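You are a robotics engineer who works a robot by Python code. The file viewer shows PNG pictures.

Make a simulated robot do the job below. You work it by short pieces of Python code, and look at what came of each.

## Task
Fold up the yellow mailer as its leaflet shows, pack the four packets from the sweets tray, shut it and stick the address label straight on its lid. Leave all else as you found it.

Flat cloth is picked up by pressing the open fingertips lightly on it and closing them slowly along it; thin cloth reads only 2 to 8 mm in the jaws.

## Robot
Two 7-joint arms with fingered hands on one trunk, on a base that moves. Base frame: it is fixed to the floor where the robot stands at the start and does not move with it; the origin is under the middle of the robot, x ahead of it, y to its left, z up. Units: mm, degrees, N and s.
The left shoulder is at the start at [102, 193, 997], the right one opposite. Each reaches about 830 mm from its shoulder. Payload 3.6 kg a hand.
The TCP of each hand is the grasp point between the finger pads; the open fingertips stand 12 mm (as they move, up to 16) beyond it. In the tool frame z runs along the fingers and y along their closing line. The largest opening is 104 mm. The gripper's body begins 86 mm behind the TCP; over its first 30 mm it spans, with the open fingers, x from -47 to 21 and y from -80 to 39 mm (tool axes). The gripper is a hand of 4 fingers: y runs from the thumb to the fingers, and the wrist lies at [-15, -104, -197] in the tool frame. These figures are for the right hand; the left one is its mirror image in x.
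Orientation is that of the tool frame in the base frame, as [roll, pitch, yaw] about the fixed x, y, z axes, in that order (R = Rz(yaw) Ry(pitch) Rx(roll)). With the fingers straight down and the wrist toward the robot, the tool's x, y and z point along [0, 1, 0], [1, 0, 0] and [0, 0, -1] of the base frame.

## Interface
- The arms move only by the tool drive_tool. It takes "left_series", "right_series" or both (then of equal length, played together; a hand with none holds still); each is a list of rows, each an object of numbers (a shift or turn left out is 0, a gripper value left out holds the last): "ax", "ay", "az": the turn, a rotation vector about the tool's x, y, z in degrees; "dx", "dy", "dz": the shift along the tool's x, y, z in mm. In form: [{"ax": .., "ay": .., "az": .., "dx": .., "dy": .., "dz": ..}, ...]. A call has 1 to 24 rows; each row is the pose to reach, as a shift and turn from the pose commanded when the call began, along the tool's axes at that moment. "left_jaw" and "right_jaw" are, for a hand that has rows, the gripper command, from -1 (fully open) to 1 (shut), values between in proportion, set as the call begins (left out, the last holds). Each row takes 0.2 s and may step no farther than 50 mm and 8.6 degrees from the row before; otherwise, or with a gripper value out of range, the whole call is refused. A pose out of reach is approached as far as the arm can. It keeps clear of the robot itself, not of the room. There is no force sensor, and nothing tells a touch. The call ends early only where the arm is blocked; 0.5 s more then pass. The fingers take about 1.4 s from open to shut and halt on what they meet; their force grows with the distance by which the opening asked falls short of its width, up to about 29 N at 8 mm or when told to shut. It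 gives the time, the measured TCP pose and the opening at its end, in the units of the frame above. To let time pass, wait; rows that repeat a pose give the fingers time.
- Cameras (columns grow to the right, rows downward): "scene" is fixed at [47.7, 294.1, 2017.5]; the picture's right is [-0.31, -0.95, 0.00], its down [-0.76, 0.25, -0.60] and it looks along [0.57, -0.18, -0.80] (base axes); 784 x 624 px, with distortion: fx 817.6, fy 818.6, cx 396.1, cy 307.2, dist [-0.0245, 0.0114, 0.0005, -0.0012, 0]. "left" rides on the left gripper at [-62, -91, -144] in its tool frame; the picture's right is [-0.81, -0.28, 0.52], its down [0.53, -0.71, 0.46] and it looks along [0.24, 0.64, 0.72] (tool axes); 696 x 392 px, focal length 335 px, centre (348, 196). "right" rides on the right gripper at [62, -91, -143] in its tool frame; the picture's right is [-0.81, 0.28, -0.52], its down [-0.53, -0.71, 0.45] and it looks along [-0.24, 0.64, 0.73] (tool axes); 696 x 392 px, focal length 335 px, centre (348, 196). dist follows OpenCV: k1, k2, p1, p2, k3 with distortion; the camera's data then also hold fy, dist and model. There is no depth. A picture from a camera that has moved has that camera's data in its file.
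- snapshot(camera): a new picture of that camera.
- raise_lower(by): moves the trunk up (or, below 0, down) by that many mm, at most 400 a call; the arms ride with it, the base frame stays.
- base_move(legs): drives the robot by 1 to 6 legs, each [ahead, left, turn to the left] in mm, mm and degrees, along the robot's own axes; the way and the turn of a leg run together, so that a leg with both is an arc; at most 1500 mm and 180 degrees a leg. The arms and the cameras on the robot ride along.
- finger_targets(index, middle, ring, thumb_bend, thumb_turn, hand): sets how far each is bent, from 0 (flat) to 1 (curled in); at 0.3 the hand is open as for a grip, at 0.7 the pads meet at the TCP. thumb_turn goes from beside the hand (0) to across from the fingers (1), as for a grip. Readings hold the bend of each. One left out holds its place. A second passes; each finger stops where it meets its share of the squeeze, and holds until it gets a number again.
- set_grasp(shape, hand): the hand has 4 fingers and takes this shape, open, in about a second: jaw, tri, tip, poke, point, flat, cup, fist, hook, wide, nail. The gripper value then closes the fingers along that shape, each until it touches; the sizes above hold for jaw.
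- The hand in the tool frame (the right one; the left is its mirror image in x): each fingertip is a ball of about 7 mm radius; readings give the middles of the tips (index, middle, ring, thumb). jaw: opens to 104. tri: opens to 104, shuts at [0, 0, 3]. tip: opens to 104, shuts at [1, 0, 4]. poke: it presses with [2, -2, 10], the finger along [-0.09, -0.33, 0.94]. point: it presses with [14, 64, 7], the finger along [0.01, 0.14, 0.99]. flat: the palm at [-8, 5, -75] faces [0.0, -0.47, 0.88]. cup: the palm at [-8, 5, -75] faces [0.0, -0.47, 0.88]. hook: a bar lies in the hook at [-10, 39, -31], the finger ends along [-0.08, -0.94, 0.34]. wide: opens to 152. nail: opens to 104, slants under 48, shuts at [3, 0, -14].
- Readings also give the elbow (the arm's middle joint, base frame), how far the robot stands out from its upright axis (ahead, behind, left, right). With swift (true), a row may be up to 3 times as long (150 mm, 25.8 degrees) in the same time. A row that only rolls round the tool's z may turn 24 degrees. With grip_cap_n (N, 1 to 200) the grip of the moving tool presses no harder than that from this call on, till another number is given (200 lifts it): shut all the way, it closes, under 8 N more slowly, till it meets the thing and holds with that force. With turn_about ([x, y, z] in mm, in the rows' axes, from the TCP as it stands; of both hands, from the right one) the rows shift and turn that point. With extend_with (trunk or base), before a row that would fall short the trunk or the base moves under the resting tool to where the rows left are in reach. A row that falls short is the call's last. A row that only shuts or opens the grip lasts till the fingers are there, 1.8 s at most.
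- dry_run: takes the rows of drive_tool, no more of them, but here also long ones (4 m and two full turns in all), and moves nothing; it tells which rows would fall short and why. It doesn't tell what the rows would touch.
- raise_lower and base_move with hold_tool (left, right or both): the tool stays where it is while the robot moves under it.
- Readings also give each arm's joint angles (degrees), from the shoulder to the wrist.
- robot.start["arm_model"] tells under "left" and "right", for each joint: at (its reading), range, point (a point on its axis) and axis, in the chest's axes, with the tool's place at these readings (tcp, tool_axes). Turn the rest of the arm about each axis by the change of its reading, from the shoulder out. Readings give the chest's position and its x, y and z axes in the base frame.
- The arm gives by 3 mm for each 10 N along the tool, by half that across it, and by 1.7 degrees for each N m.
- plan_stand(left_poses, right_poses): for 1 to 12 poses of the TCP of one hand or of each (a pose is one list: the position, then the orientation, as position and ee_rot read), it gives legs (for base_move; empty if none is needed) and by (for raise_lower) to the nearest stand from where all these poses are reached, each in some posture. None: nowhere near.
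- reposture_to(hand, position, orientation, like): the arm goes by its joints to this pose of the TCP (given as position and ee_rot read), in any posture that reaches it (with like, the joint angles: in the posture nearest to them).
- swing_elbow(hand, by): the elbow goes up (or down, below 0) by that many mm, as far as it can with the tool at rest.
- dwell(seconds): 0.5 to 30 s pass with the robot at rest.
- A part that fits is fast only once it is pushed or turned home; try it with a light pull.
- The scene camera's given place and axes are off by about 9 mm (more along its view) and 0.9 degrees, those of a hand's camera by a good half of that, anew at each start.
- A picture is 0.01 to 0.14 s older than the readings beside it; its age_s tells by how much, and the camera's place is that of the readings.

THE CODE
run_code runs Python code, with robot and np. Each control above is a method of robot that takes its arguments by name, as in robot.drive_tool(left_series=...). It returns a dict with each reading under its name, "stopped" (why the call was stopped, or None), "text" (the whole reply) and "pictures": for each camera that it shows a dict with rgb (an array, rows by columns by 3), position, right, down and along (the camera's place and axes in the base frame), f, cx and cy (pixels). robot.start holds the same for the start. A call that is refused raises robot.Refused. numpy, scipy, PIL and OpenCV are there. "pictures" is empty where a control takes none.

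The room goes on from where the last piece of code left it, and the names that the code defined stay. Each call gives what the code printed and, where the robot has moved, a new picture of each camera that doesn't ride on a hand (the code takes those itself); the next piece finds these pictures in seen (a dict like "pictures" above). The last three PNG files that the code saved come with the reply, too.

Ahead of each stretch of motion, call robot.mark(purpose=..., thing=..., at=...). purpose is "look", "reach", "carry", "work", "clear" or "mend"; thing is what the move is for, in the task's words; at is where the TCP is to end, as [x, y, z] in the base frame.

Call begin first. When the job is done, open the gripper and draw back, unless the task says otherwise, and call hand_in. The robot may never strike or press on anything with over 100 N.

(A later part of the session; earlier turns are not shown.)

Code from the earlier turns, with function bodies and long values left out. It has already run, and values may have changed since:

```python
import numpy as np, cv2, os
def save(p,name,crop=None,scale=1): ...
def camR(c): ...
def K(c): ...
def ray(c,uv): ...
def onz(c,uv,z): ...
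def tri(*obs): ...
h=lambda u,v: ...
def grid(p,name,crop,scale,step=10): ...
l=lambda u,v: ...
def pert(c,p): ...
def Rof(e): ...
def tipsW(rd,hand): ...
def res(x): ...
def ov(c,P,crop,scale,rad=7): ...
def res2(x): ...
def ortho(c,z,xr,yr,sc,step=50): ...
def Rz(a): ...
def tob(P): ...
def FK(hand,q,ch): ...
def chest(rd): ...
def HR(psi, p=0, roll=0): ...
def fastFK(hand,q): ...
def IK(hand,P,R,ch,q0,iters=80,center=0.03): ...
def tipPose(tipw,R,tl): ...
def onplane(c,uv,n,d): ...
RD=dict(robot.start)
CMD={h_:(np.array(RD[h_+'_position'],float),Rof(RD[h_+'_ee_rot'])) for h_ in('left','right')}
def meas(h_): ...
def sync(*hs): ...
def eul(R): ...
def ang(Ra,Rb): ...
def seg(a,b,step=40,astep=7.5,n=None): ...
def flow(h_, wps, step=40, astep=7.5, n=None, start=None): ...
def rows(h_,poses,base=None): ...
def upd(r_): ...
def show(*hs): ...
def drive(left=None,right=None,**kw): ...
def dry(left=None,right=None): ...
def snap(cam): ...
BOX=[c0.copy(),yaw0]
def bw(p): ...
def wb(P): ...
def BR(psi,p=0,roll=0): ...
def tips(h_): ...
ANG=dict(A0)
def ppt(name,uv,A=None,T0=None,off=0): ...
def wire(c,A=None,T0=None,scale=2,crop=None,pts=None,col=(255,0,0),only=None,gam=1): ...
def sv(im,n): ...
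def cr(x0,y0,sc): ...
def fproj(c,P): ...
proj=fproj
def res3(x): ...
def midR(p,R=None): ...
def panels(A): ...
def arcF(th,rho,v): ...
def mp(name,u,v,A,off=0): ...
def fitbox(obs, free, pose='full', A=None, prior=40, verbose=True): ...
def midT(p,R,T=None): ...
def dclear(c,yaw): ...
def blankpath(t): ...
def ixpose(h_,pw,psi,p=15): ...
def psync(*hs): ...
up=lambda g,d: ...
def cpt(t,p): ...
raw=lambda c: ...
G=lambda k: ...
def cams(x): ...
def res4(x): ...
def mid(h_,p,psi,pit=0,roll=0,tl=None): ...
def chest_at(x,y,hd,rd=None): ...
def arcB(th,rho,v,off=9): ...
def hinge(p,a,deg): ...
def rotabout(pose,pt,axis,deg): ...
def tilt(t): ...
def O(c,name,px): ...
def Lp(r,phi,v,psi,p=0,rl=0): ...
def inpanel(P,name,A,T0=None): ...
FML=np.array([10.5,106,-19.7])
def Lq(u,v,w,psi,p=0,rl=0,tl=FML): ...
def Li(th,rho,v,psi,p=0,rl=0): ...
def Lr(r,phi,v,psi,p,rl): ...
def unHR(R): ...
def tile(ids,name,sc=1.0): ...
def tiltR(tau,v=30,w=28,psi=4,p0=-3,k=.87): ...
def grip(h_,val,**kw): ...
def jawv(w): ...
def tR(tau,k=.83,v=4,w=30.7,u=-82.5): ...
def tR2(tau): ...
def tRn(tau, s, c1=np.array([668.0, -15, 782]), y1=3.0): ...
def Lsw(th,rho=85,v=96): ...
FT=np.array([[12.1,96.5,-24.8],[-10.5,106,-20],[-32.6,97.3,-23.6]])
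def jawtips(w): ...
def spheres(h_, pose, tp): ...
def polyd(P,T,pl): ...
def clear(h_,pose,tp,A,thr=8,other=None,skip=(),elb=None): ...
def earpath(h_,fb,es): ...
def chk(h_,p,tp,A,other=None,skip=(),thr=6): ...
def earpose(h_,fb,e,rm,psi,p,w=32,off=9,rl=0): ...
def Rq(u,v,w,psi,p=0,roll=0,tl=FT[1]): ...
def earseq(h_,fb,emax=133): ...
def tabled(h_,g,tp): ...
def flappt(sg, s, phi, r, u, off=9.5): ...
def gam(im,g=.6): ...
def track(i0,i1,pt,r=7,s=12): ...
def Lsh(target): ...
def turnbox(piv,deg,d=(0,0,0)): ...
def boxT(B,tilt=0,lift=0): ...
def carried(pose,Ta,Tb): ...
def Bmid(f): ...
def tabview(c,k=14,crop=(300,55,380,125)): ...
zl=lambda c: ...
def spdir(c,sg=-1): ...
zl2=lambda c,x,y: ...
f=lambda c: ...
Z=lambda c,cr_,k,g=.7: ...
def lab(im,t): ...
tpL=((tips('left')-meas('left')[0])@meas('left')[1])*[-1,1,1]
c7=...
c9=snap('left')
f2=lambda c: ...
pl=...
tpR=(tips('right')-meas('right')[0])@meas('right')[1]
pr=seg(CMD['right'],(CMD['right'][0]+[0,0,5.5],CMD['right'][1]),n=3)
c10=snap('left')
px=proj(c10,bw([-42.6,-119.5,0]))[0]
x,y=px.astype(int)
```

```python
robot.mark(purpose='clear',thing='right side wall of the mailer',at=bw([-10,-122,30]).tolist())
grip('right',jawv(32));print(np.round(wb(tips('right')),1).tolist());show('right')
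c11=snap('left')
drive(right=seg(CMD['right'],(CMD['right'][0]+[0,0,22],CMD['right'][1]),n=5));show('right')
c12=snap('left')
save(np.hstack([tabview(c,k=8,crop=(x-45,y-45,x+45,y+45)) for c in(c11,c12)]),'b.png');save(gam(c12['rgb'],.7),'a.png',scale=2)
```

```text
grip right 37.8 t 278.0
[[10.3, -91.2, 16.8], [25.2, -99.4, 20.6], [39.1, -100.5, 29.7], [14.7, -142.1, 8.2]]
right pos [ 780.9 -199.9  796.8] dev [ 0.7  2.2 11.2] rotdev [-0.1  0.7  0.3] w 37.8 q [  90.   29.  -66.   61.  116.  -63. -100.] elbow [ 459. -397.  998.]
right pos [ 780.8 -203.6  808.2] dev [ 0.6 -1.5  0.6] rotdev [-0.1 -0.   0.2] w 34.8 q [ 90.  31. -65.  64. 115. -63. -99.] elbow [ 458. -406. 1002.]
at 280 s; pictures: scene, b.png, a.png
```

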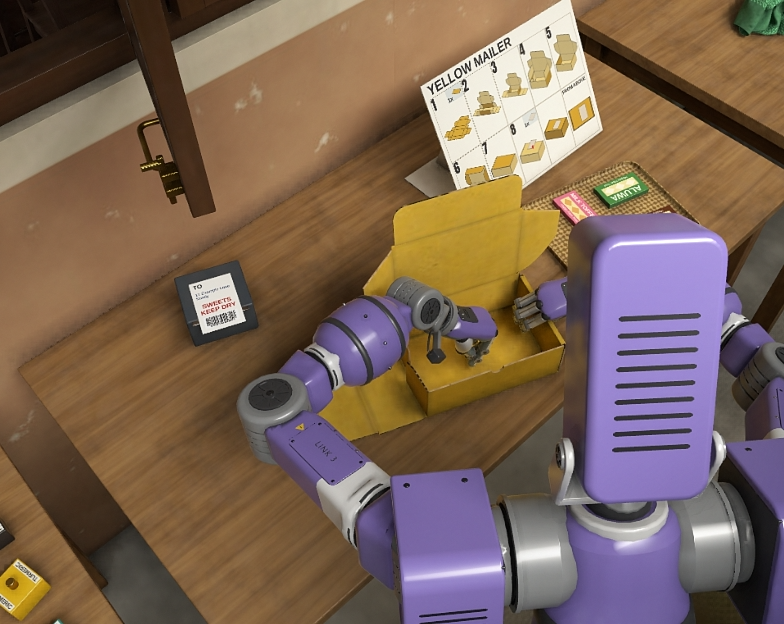

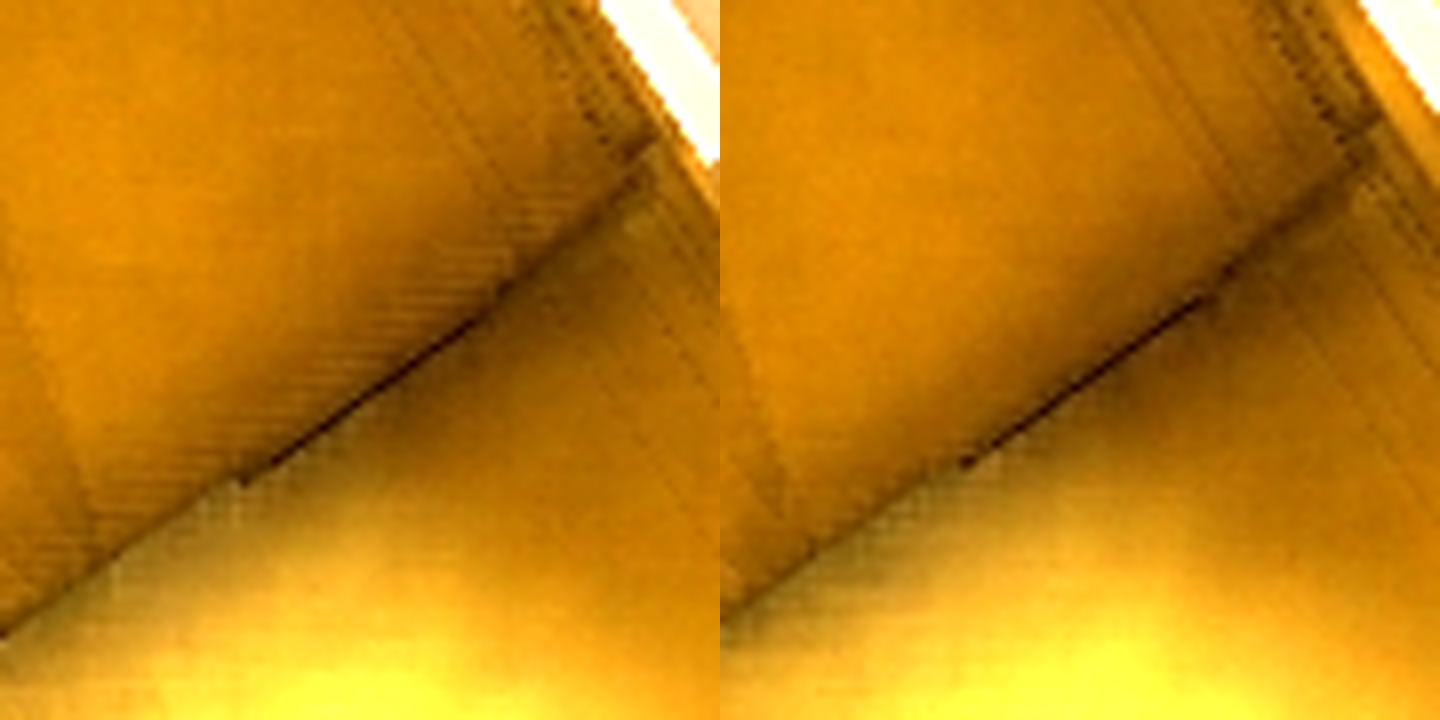

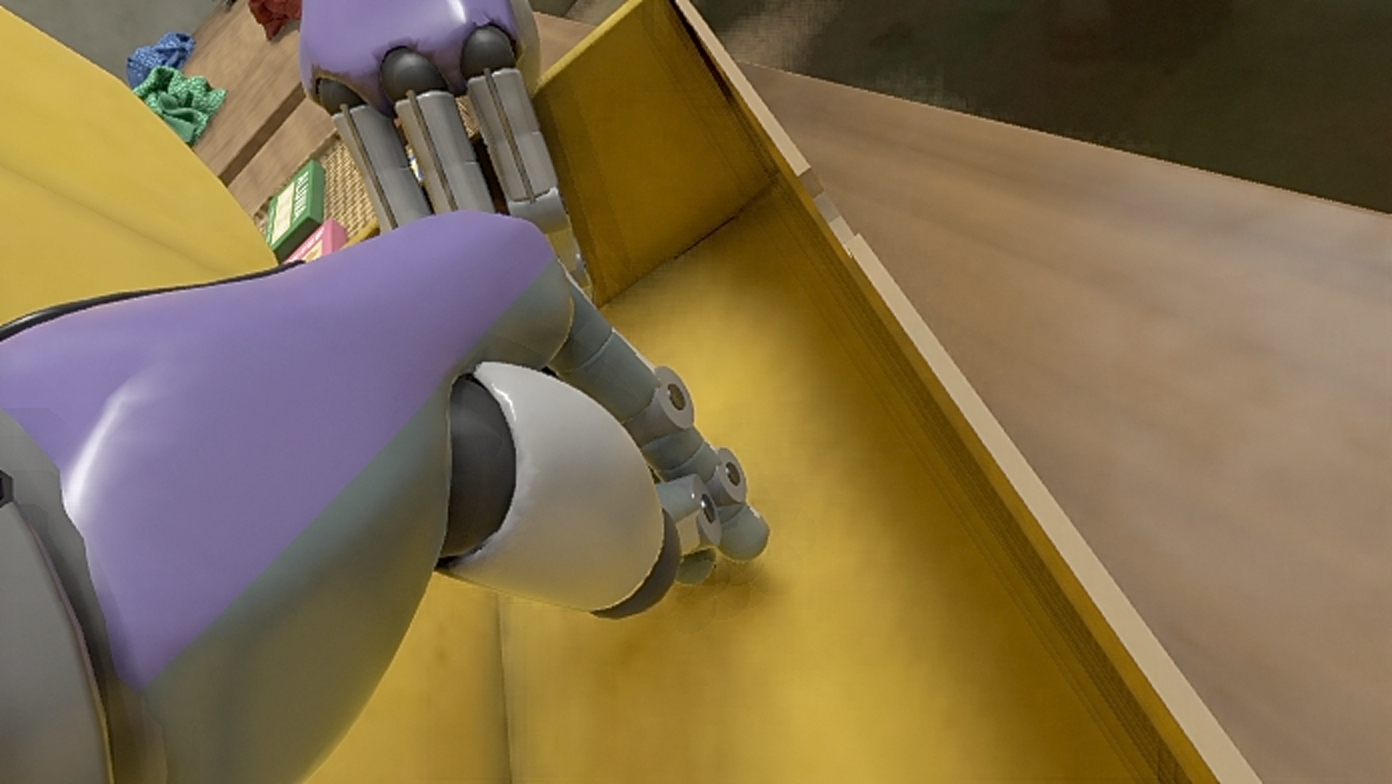

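```python
ANG.update({'p1R':80,'p2R':100,'F':87})
cs=snap('scene');cr_=snap('right')
crop=(280,160,590,460)
save(np.hstack([Z(cs,crop,3,1)]),'a.png');save(wire(cs,scale=3,crop=crop),'b.png');save(gam(cr_['rgb'],.7),'c.png',scale=2)
```

```text
at 280 s; pictures: a.png, b.png, c.png
```

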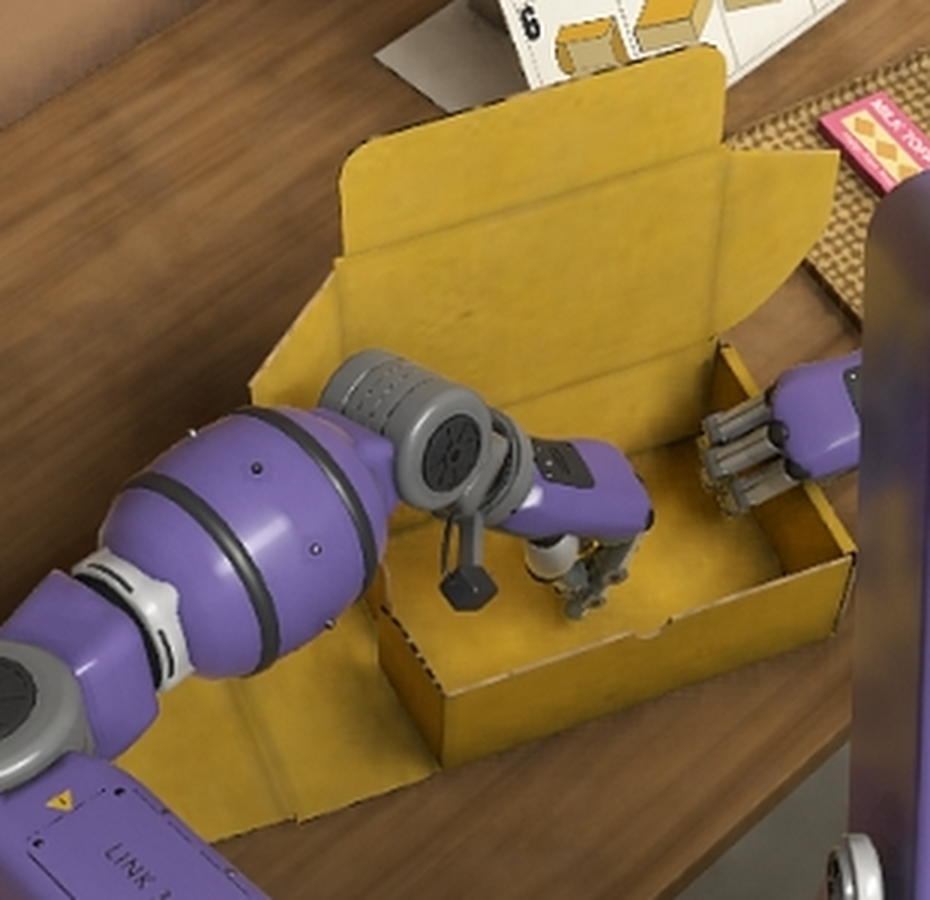

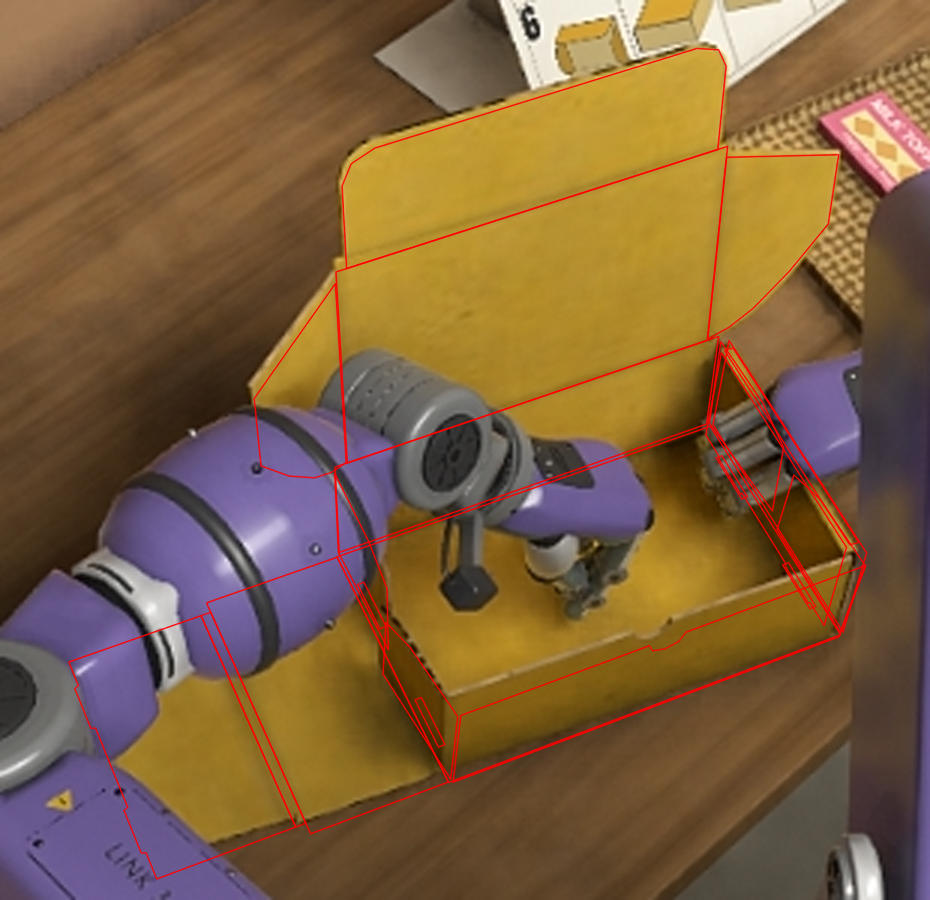

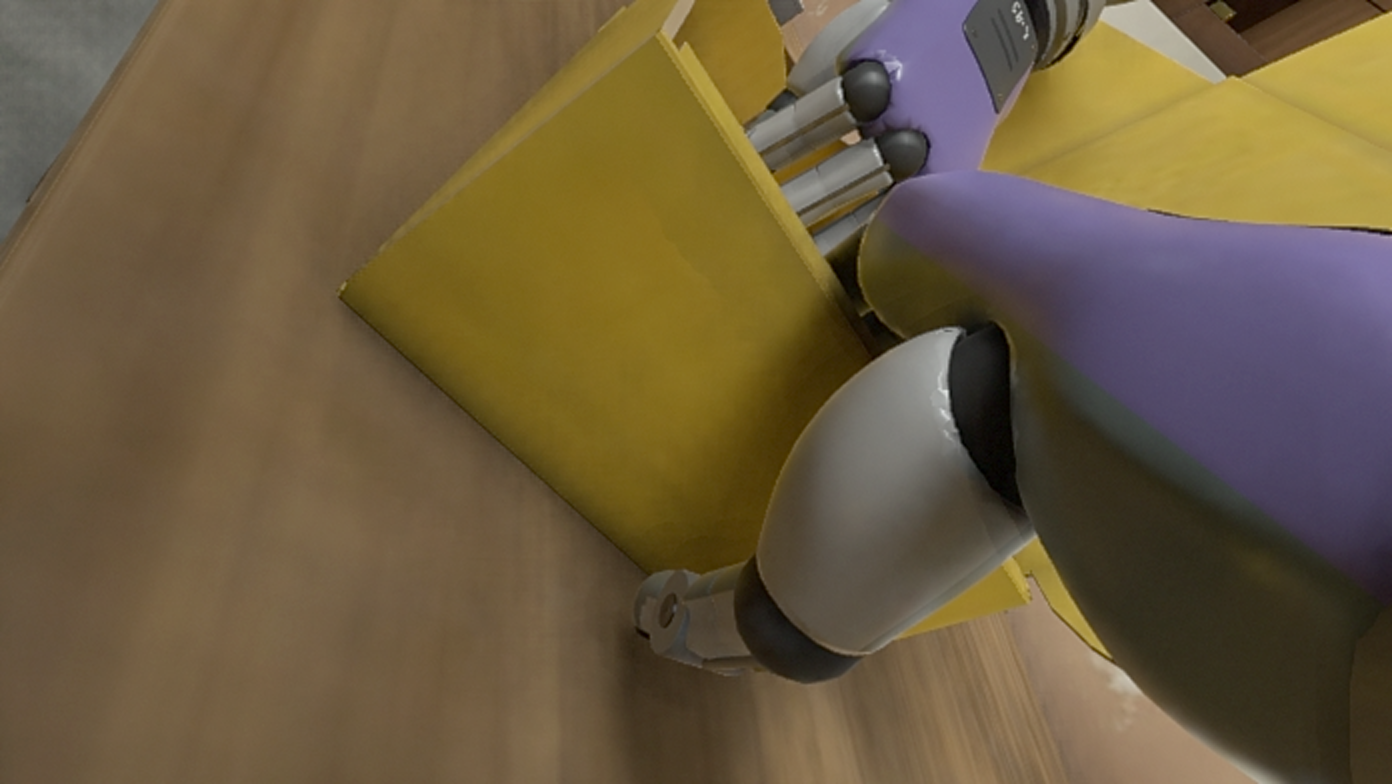

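```python
m=cr(280,160,3)
obs=[(cs,'F',(-162,122),m(446,696)),(cs,'F',(-162,-122),m(850,556)),(cs,'base',(-81.3,122),m(441,767)),(cs,'base',(-81.3,-124),m(834,635)),(cs,'sL',(-81,206.5),m(299,823)),
(cs,'lid',(315.5,114.5),m(335,259)),(cs,'wL',(283.5,186),m(249,386)),(cs,'wR',(283.5,-186),m(839,152)),(cs,'eFL',(-83.5,196.5),m(380,668)),(cs,'B',(162.5,-122),m(718,342))]
a,T0,yw=fitbox(obs,['F','B','lid','eFL','wL'],pose='flat')
save(wire(cs,a,T0,scale=3,crop=crop),'b.png')
```

```text
pos [762.3 -77.5 782. ] roll,pitch [ 0. -0.] yaw 3.16 {'F': (91.7, 1.0), 'B': (90.3, 2.0), 'lid': (-7.7, 3.1), 'eFL': (85.3, 1.5), 'wL': (31.8, 1.7)}
res [0.5 1.  1.7 0.4 0.4 1.4 0.3 0.6 0.3 1.4]
at 280 s; pictures: b.png
```

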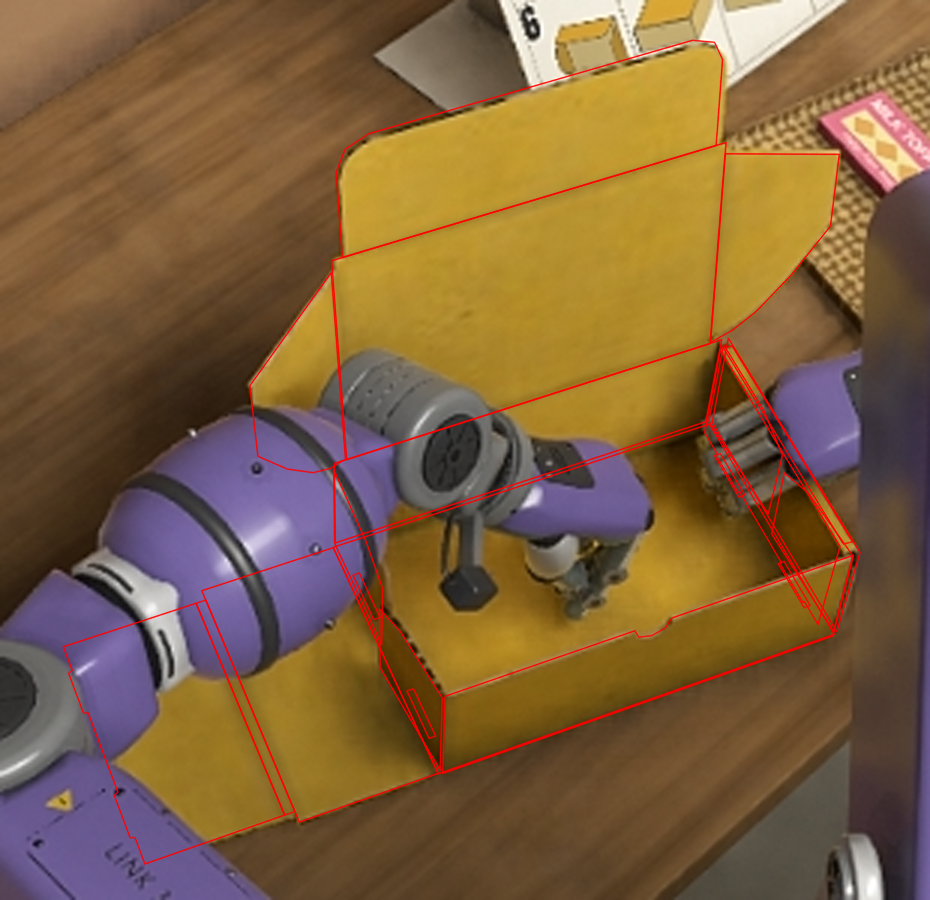

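```python
BOX[0]=T0[0];BOX[1]=float(yw);ANG.update({k:round(float(a[k]),1) for k in('F','B','lid','eFL','wL')});ANG['F']=91
print(BOX,ANG)
ch=chest(RD)
for psi in(0,):
  for p in(0,8,15):
    for v in(-10,10):
        q,e,_=IK('right',bw([-82,v,45]),BR(psi,p),ch,[80,10,-60,100,30,-90,0]);print(p,v,np.round(q),round(e,1))
print(jawtips(70),jawtips(32),FML,FT)
psync()
pr=flow('right',[(bw([5,-124,70]),BR(88,10,-12)),(bw([-8,-118,114]),BR(80,7,-6)),(bw([-55,-70,122]),BR(40,7)),(bw([-81,-14,112]),BR(4,8)),(bw([-81.5,-10,85]),BR(0,8)),(bw([-81.5,-10,45]),BR(0,8))])
TL70=jawtips(70)[3]*[-1,1,1]
thp=lambda u,v,w:tipPose(bw([u,v,w]),BR(-90,0),TL70)
pl=flow('left',[thp(-20,75,70),thp(-32,115,103),thp(-38,143,100)])
print(len(pr),len(pl))
chk('right',pr,jawtips(32),ANG,other=spheres('left',pl[-1],jawtips(70)));chk('left',pl,jawtips(70),ANG)
t=dry(left=pl,right=pr)
```

```text
[array([762.3, -77.5, 782. ]), 3.162371884097299] {'F': 91, 'B': 90.3, 'lid': -7.7, 'tuck': 0, 'wL': 31.8, 'wR': 1.5, 'eFL': 85.3, 'eFR': 91, 'eBL': 90, 'eBR': 88, 'sL': 0, 'sR': 90, 'p1L': 0, 'p2L': 0, 'p1R': 80, 'p2R': 100}
0 -10 [ 94.  26. -82. 116.  31. -84.  71.] 0.0
0 10 [ 95.  22. -84. 115.  31. -85.  74.] 0.0
8 -10 [ 76.  24. -68. 121.  13. -88.  60.] 0.0
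8 10 [ 76.  21. -69. 120.  12. -90.  61.] 0.0
15 -10 [ 58.  19. -55. 124.  -2. -84.  45.] 0.0
15 10 [ 57.  15. -56. 122.  -5. -86.  45.] 0.0
[[  6.   42.    3.5]
 [-11.   42.    4. ]
 [-28.   43.    0. ]
 [  0.  -43.    2.5]] [[  6.   23.    3.5]
 [-11.   23.    4. ]
 [-28.   24.    0. ]
 [  0.  -24.    2.5]] [ 10.5 106.  -19.7] [[ 12.1  96.5 -24.8]
 [-10.5 106.  -20. ]
 [-32.6  97.3 -23.6]]
15 4
 row 0 ['fR:ringtip 6']
every row is in reach
left fingertips at the last pose, as now bent (base frame): [[712.0, 24.0, 883.0], [728.0, 23.0, 883.0], [748.0, 20.0, 885.0], [720.0, 12.0, 888.0]]
right fingertips at the last pose, as now bent (base frame): [[703.0, -83.0, 827.0], [705.0, -100.0, 826.0], [706.0, -116.0, 830.0], [656.0, -92.0, 820.0]]
at 280 s; pictures: scene
```

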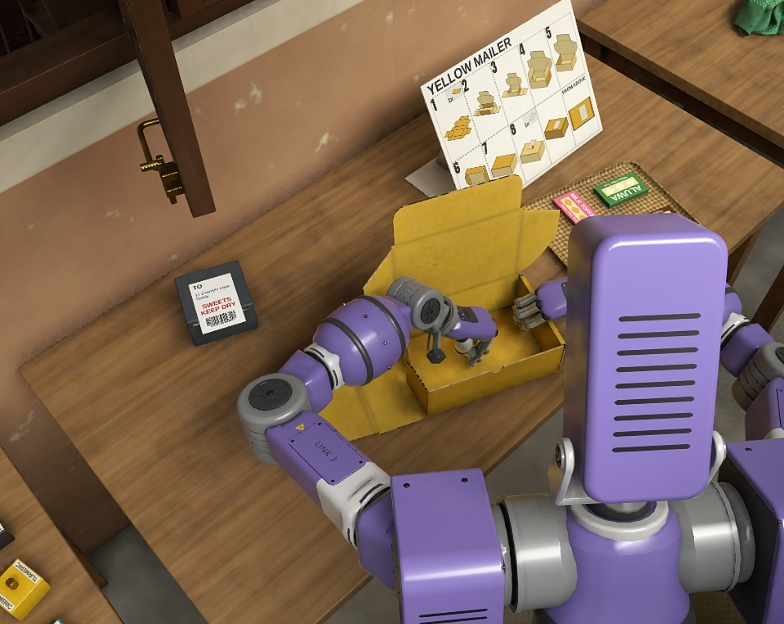

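```python
robot.mark(purpose='reach',thing='front wall of the mailer (to hold the box)',at=bw([-81.5,-10,45]).tolist())
pr=flow('right',[(bw([7,-123,70]),BR(88,10,-12)),(bw([-8,-118,114]),BR(80,7,-6)),(bw([-55,-70,122]),BR(40,3)),(bw([-81,-14,112]),BR(4,0)),(bw([-81.5,-10,85]),BR(0,0)),(bw([-81.5,-10,45]),BR(0,0))])
pl=flow('left',[thp(-20,75,70),thp(-32,115,103),thp(-38,143,100)],step=18)
drive(left=pl,right=pr,left_jaw=jawv(70),grip_cap_n=200);show()
print(np.round(wb(tips('right')),1).tolist());print(np.round(wb(tips('left')),1).tolist())
cR=snap('right');cL=snap('left')
save(wire(cR,gam=.7,only=['F','eFL','eBL','base','sR','fR']),'a.png');save(wire(cL,gam=.7,only=['F','eFL','eBL','base','sR','fR']),'b.png')
```

```text
left pos [719.8  22.3 884.9] dev [1.  2.  0.4] rotdev [ 0.2 -0.1 -0.2] w 71.1 q [104.  58. -77. 107.  99. -59. -32.] elbow [ 562.  363. 1080.]
right pos [680.4 -90.8 826.3] dev [-1.1  1.2 -0.7] rotdev [ 0.2 -0.1  0.1] w 33.3 q [102.  26. -90. 117.  35. -80.  77.] elbow [ 490. -386. 1035.]
[[-59.5, -3.1, 41.0], [-59.1, -19.7, 40.6], [-57.9, -35.8, 44.6], [-106.8, -9.1, 41.7]]
[[-43.0, 60.1, 98.3], [-26.2, 59.0, 98.7], [-8.4, 60.6, 103.1], [-36.2, 145.6, 99.8]]
at 284 s; pictures: scene, a.png, b.png
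```

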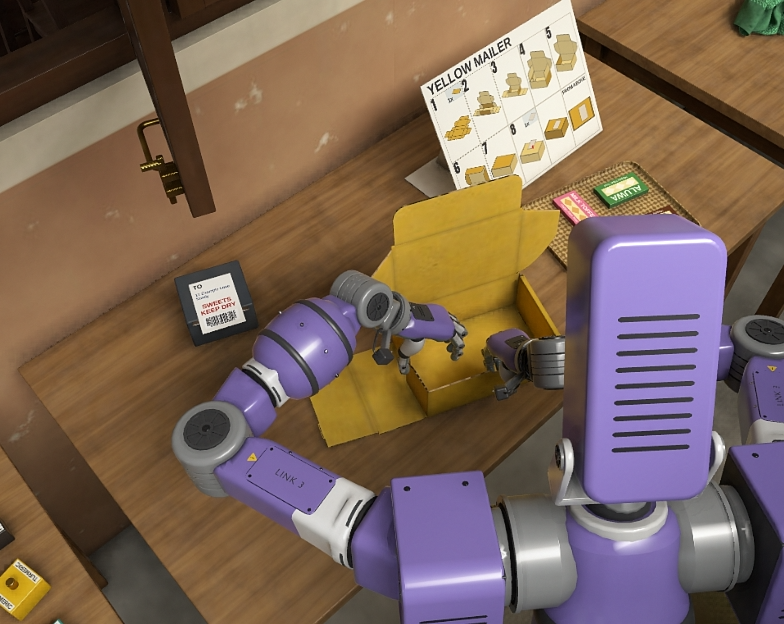

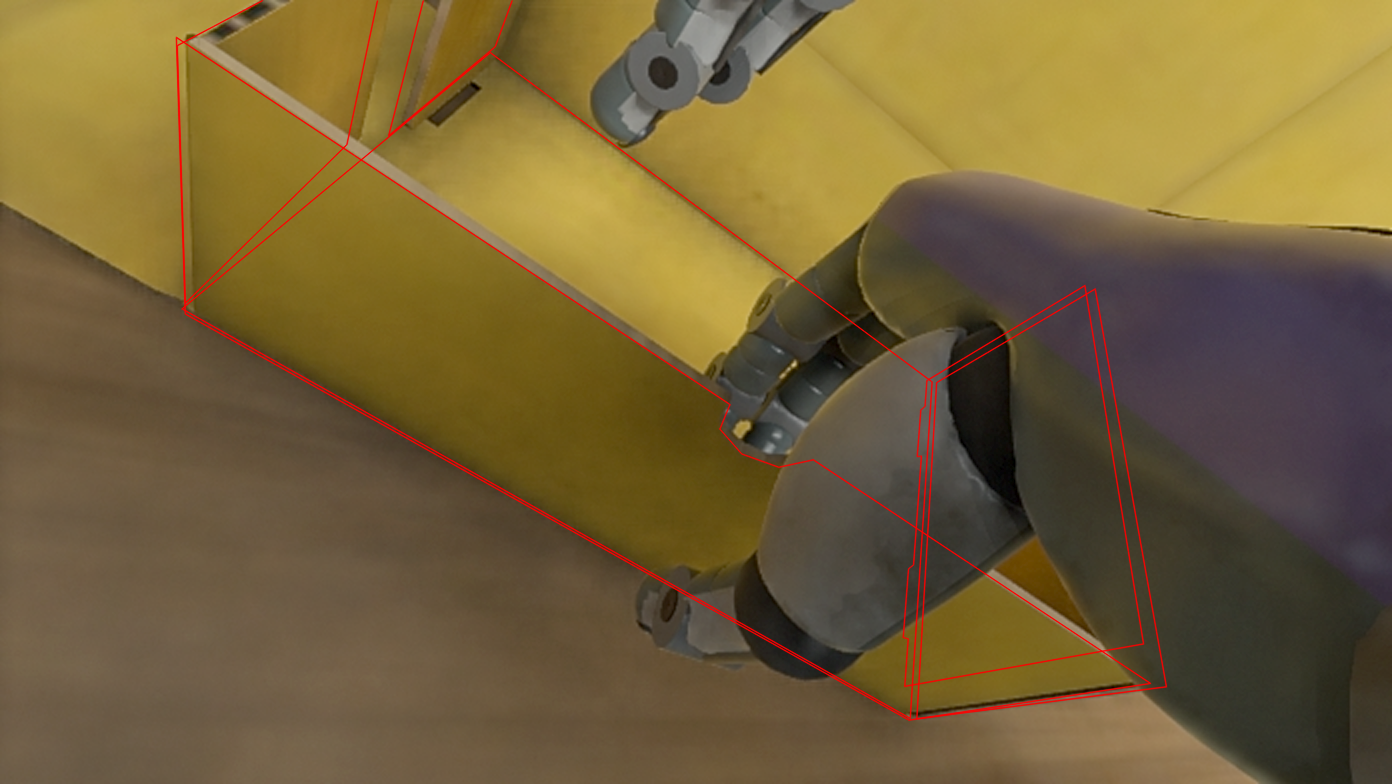

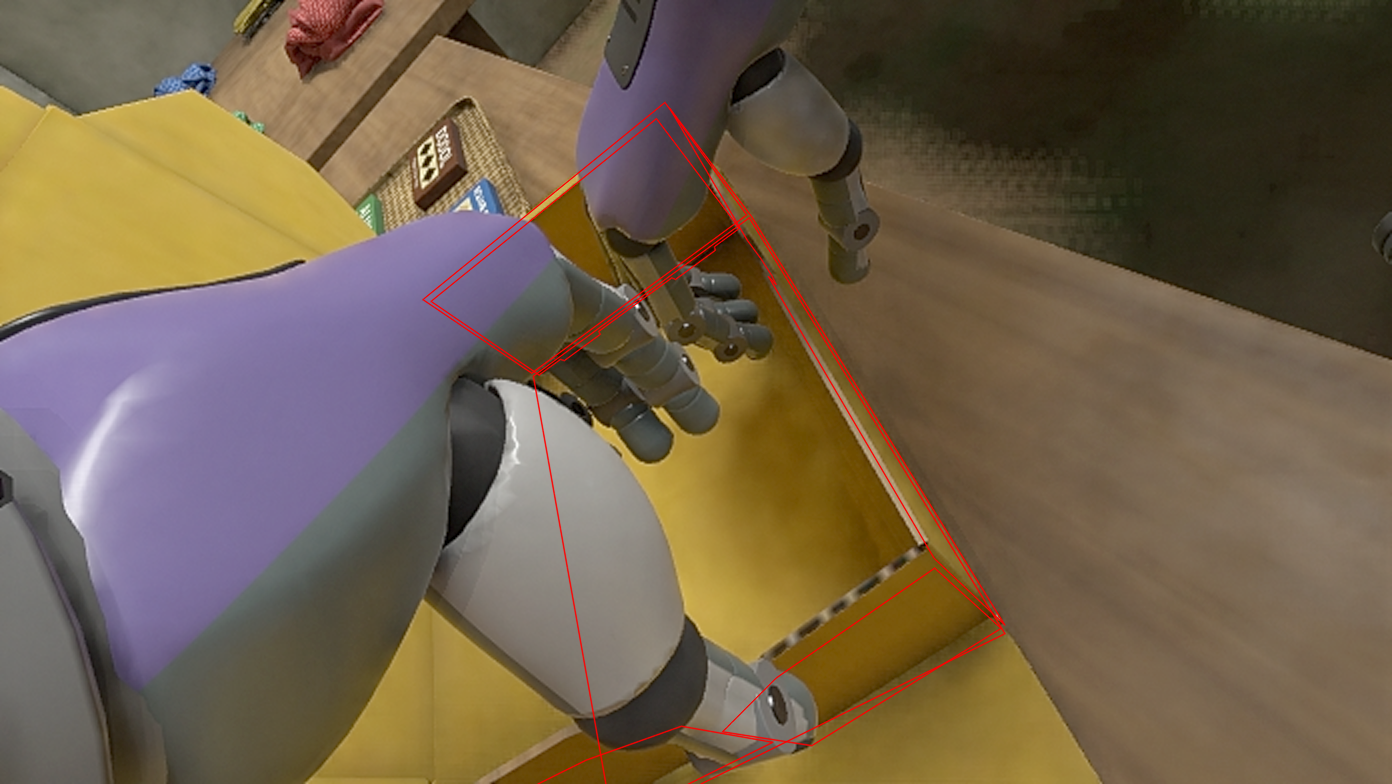

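```python
cs=snap('scene')
save(Z(cR,(60,0,280,170),5),'a.png');save(Z(cL,(220,250,530,392),4),'b.png');save(Z(cs,(300,290,480,460),6,1),'c.png')
```

```text
at 284 s; pictures: a.png, b.png, c.png
```

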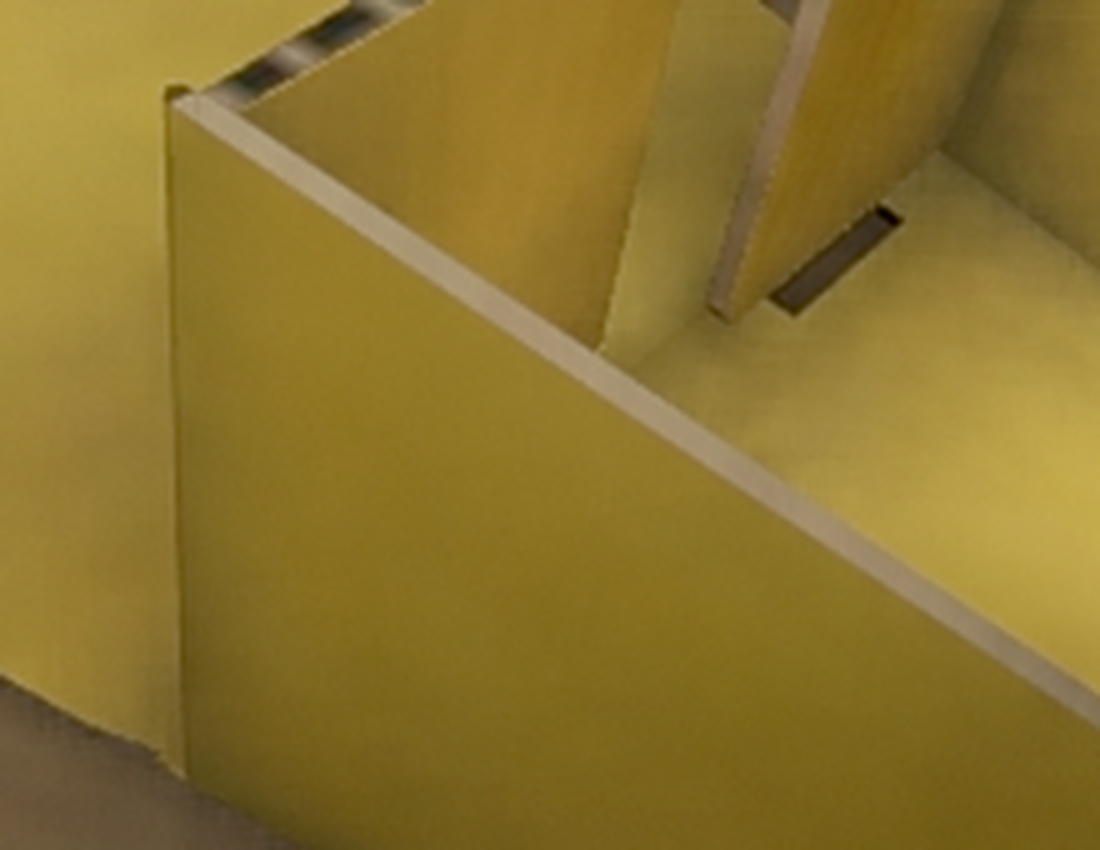

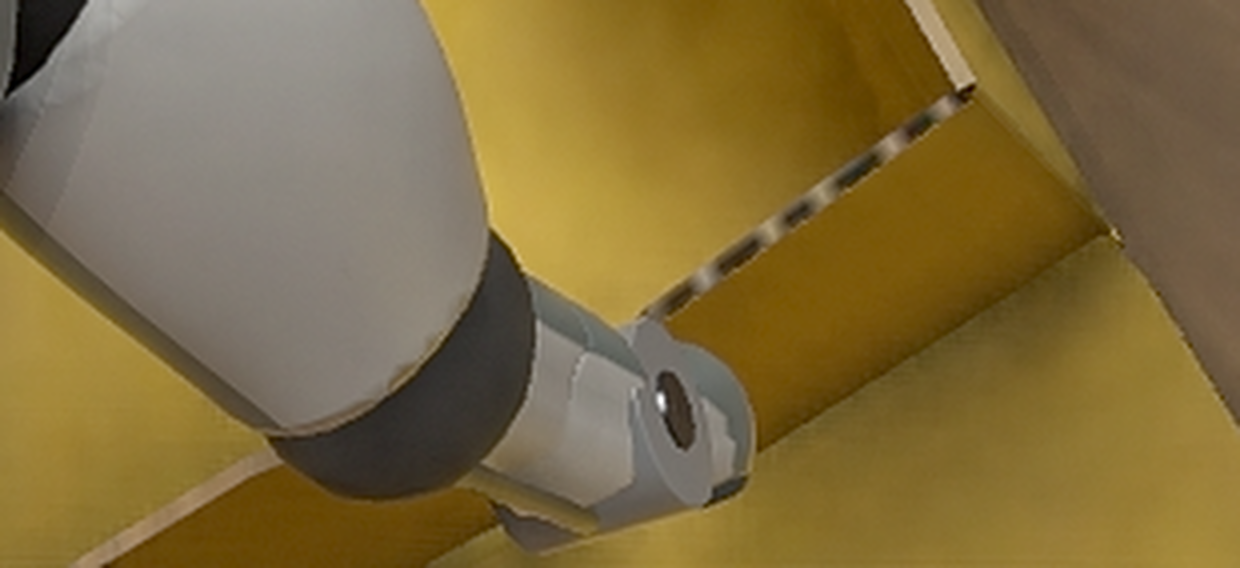

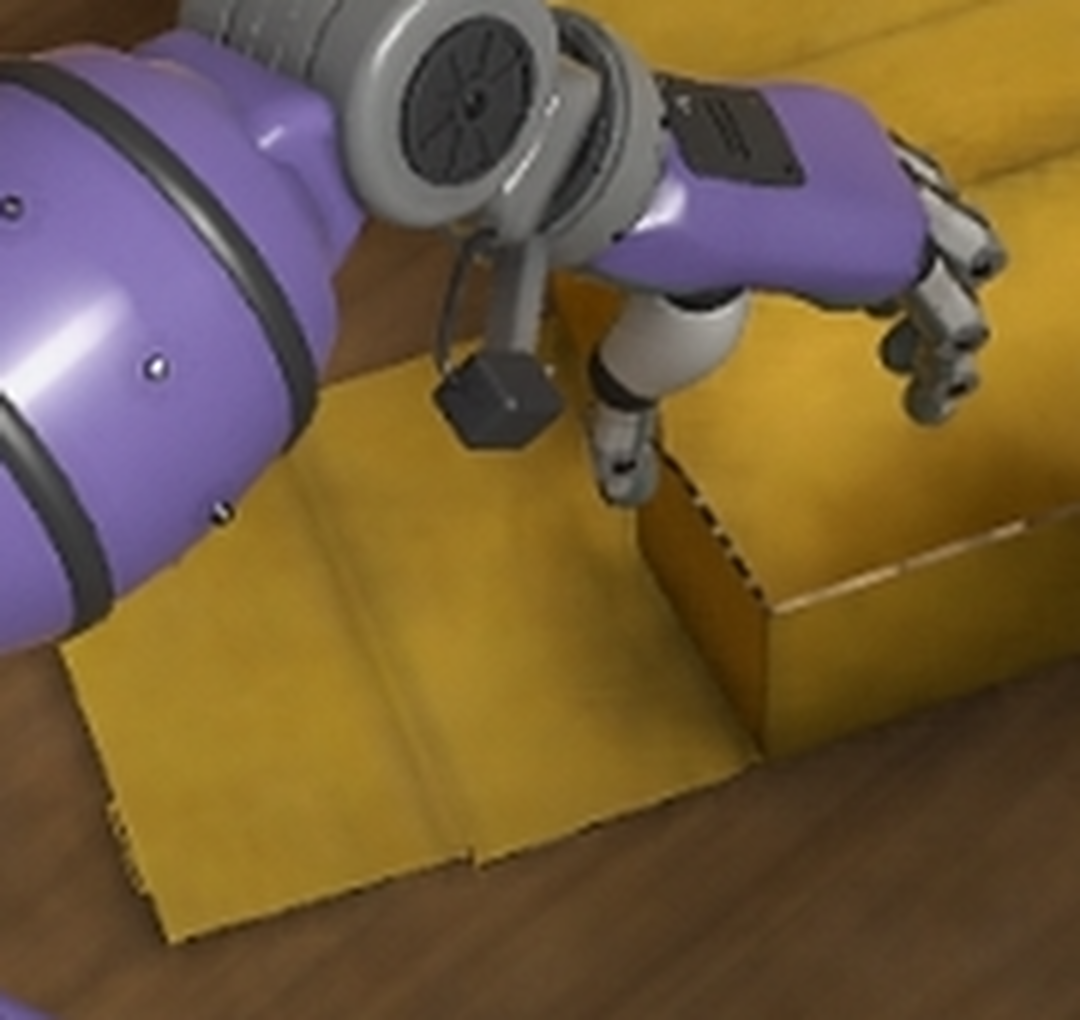

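```python
m=cr(220,250,4)
def hd(c,p,q,z):
    A_,B_=wb(onz(c,p,z)),wb(onz(c,q,z));d=B_-A_;return np.round(A_,1),np.round(B_,1),round(np.degrees(np.arctan2(d[1],d[0])),1)
print('ear top',hd(cL,m(962,97),m(655,313),862))
print('ear bottom',hd(cL,m(1108,232),m(757,455),783.5))
print('F top',hd(cL,m(965,85),(778/2,288/2),863))
print('back ear bottom',hd(cL,m(495,527),m(430,566),783.5))
m2=cr(60,0,5)
print('R cam: back ear tip/root',hd(cR,m2(728,318),m2(938,150),783.5),'slot',hd(cR,m2(783,304),m2(892,212),782))
print('R cam F top',hd(cR,m2(185,100),m2(1098,708),863),'ear top',hd(cR,m2(225,92),m2(395,0),862))
m3=cr(300,290,6)
print('scene ear bottom',hd(cs,m3(762,758),m3(640,548),783.5),'flap corners',wb(onz(cs,m3(170,942),782)),wb(onz(cs,m3(478,866),782)))
```

```text
ear top (array([-80.5, 118.7,  80. ]), array([-32.7, 124.2,  80. ]), np.float64(6.6))
ear bottom (array([-82.3, 119.7,   1.5]), array([-11.1, 126.3,   1.5]), np.float64(5.3))
F top (array([-81.7, 118. ,  81. ]), array([-83. ,  16.9,  81. ]), np.float64(-90.8))
back ear bottom (array([ 42.9, 117.5,   1.5]), array([ 58.7, 118.5,   1.5]), np.float64(3.5))
R cam: back ear tip/root (array([ 17.7, 122.5,   1.5]), array([ 78. , 121.4,   1.5]), np.float64(-1.1)) slot (array([ 28.2, 119.8,   0. ]), array([ 60. , 119.5,   0. ]), np.float64(-0.6))
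R cam F top (array([-78.7, 123.3,  81. ]), array([-78.7,  52.3,  81. ]), np.float64(-90.0)) ear top (array([-75.1, 123.3,  80. ]), array([-57.2, 123.6,  80. ]), np.float64(1.2))
scene ear bottom (array([-80.9, 123.1,   1.5]), array([ -4.6, 129.6,   1.5]), np.float64(4.9)) flap corners [-73.3 296.1   0. ] [-82.5 209.1   0. ]
at 284 s; pictures: none, as the robot has not moved
```

```python
robot.mark(purpose='work',thing='left front ear of the mailer',at=thp(-45.6,96,66)[0].tolist())
psync()
def earth(e,r=45,w=66):
    t=np.radians(e);return thp(-82+r*np.sin(t)-7.5*np.cos(t),122.9+r*np.cos(t)+7.5*np.sin(t),w)
drive(left=seg(CMD['left'],thp(-38,141,66),n=5),right=seg(CMD['right'],(bw([-81.5,-10,44]),BR(0,0)),n=5),right_jaw=1.0)
grip('right',1.0);print(np.round(wb(tips('right')),1).tolist())
pl=[earth(e) for e in(84,95,107,118,128,134)]
drive(left=pl[:1],right=[(CMD['right'][0]+[0,0,-5],CMD['right'][1])])
show();print(np.round(wb(tips('left')),1).tolist())
cR2=snap('right');cs=snap('scene')
save(wire(cR2,gam=.7,only=['F','eFL','eBL','base','sR','fR']),'a.png');save(wire(cs,scale=3,crop=(280,160,590,460)),'b.png')
```

```text
grip right 0.1 t 285.7
[[-76.2, -2.0, 39.5], [-76.8, -22.0, 40.7], [-75.9, -38.8, 41.9], [-88.4, -9.7, 40.4]]
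left pos [718.8  12.5 849.6] dev [-0.4  0.2 -0.9] rotdev [ 0.2 -0.1 -0.2] w 71.1 q [101.  56. -79. 106.  96. -54. -32.] elbow [ 568.  353. 1069.]
right pos [681.8 -90.8 824.6] dev [0.3 1.2 3.6] rotdev [ 0.2 -0.5  0.3] w 0.1 q [101.  27. -90. 116.  34. -80.  77.] elbow [ 486. -388. 1033.]
[[-44.6, 50.4, 63.0], [-27.8, 49.2, 63.4], [-10.0, 50.9, 67.8], [-37.7, 135.9, 64.5]]
at 286 s; pictures: scene, a.png, b.png
```

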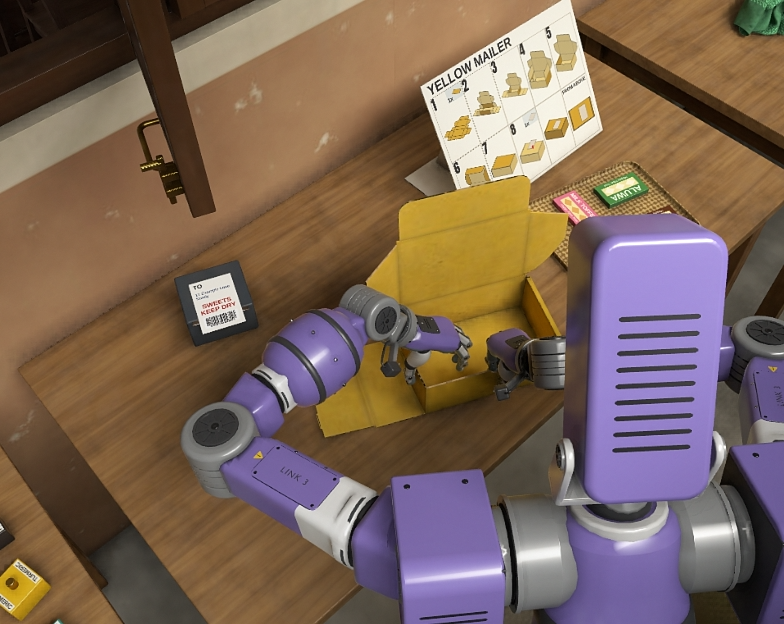

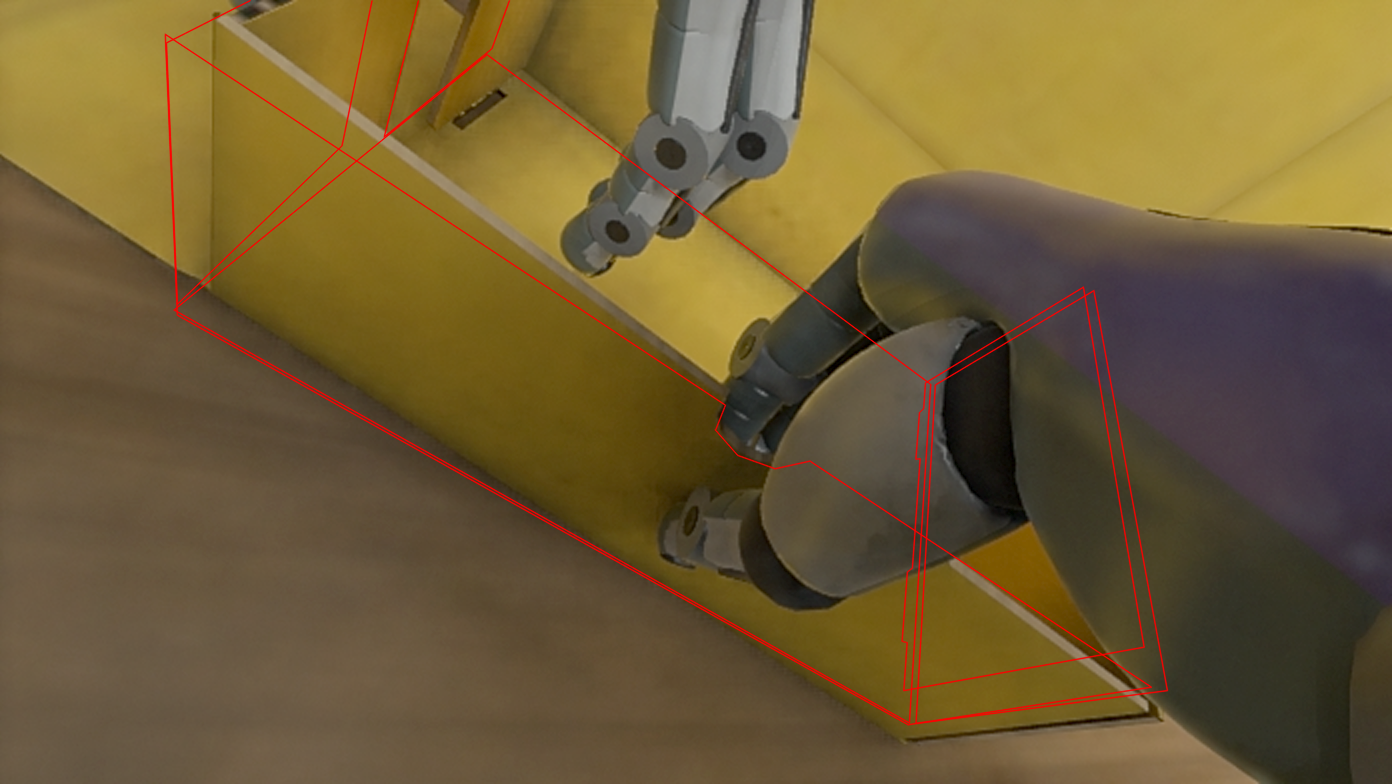

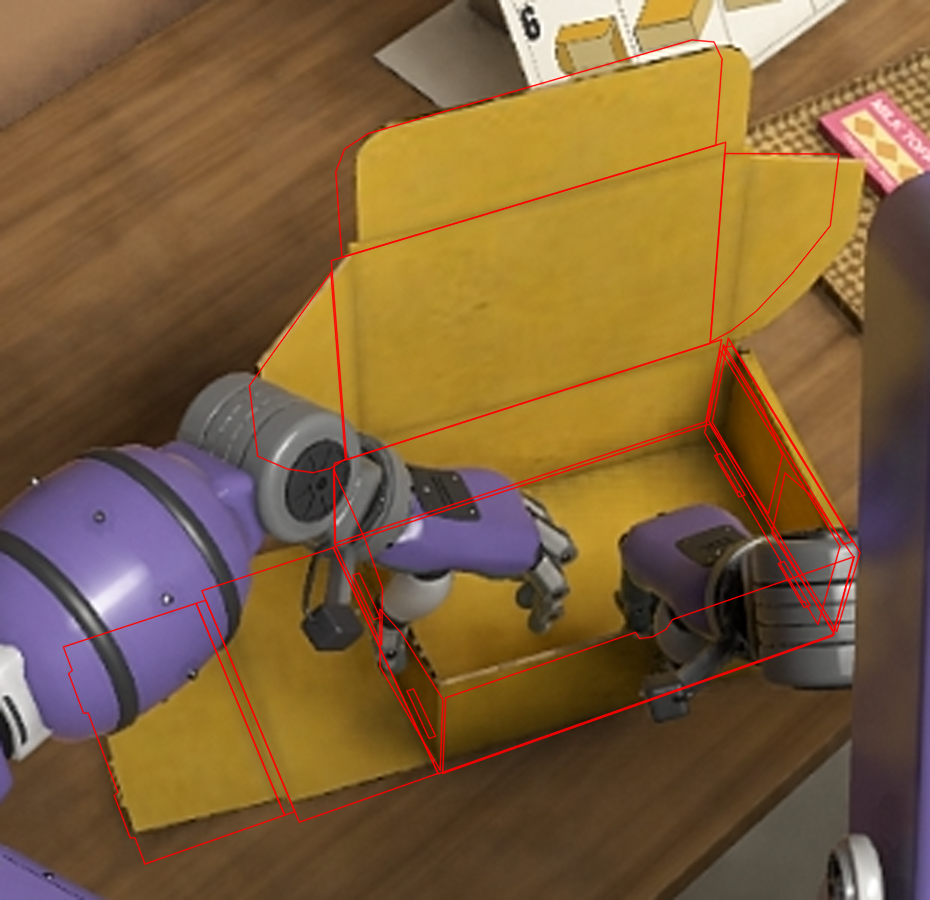

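```python
m=cr(280,160,3)
obs=[(cs,'F',(-162,122),m(444,684)),(cs,'fL',(-74,293.5),m(135,832)),(cs,'sL',(-81,206.5),m(289,802)),(cs,'wR',(283.5,-186),m(864,160)),(cs,'lid',(315.5,114.5),m(350,243)),(cs,'B',(162.5,-122),m(738,351)),
(cR2,'F',(-162,122),h(220,16)),(cR2,'base',(-81.3,122),h(208,286)),(cR2,'base',(-81.3,-124),h(905,741)),(cR2,'base',(81.3,120),h(522,68)),(cR2,'F',(-162,-122),h(1150,706))]
a,T0,yw=fitbox(obs,['F','B','lid'],pose='flat')
BOX[0]=T0[0];BOX[1]=float(yw)
print(np.round(wb(tips('left')),1).tolist(),np.round(wb(tips('right')),1).tolist())
save(wire(cR2,gam=.7,only=['F','eFL','eBL','base','sR','fR']),'a.png')
```

```text
pos [764.  -82.4 781.4] roll,pitch [ 0.1 -0. ] yaw -0.31 {'F': (92.2, 0.4), 'B': (93.0, 1.8), 'lid': (-12.2, 3.2)}
res [2.1 0.3 0.8 0.9 1.4 2.1 1.7 3.5 0.2 2.1 0.8]
[[-49.3, 52.5, 63.5], [-32.4, 52.4, 63.9], [-14.8, 55.1, 68.3], [-47.6, 138.2, 65.0]] [[-76.0, -1.4, 39.0], [-76.3, -18.9, 40.3], [-76.4, -35.7, 42.6], [-87.9, -8.4, 40.2]]
at 286 s; pictures: a.png
```

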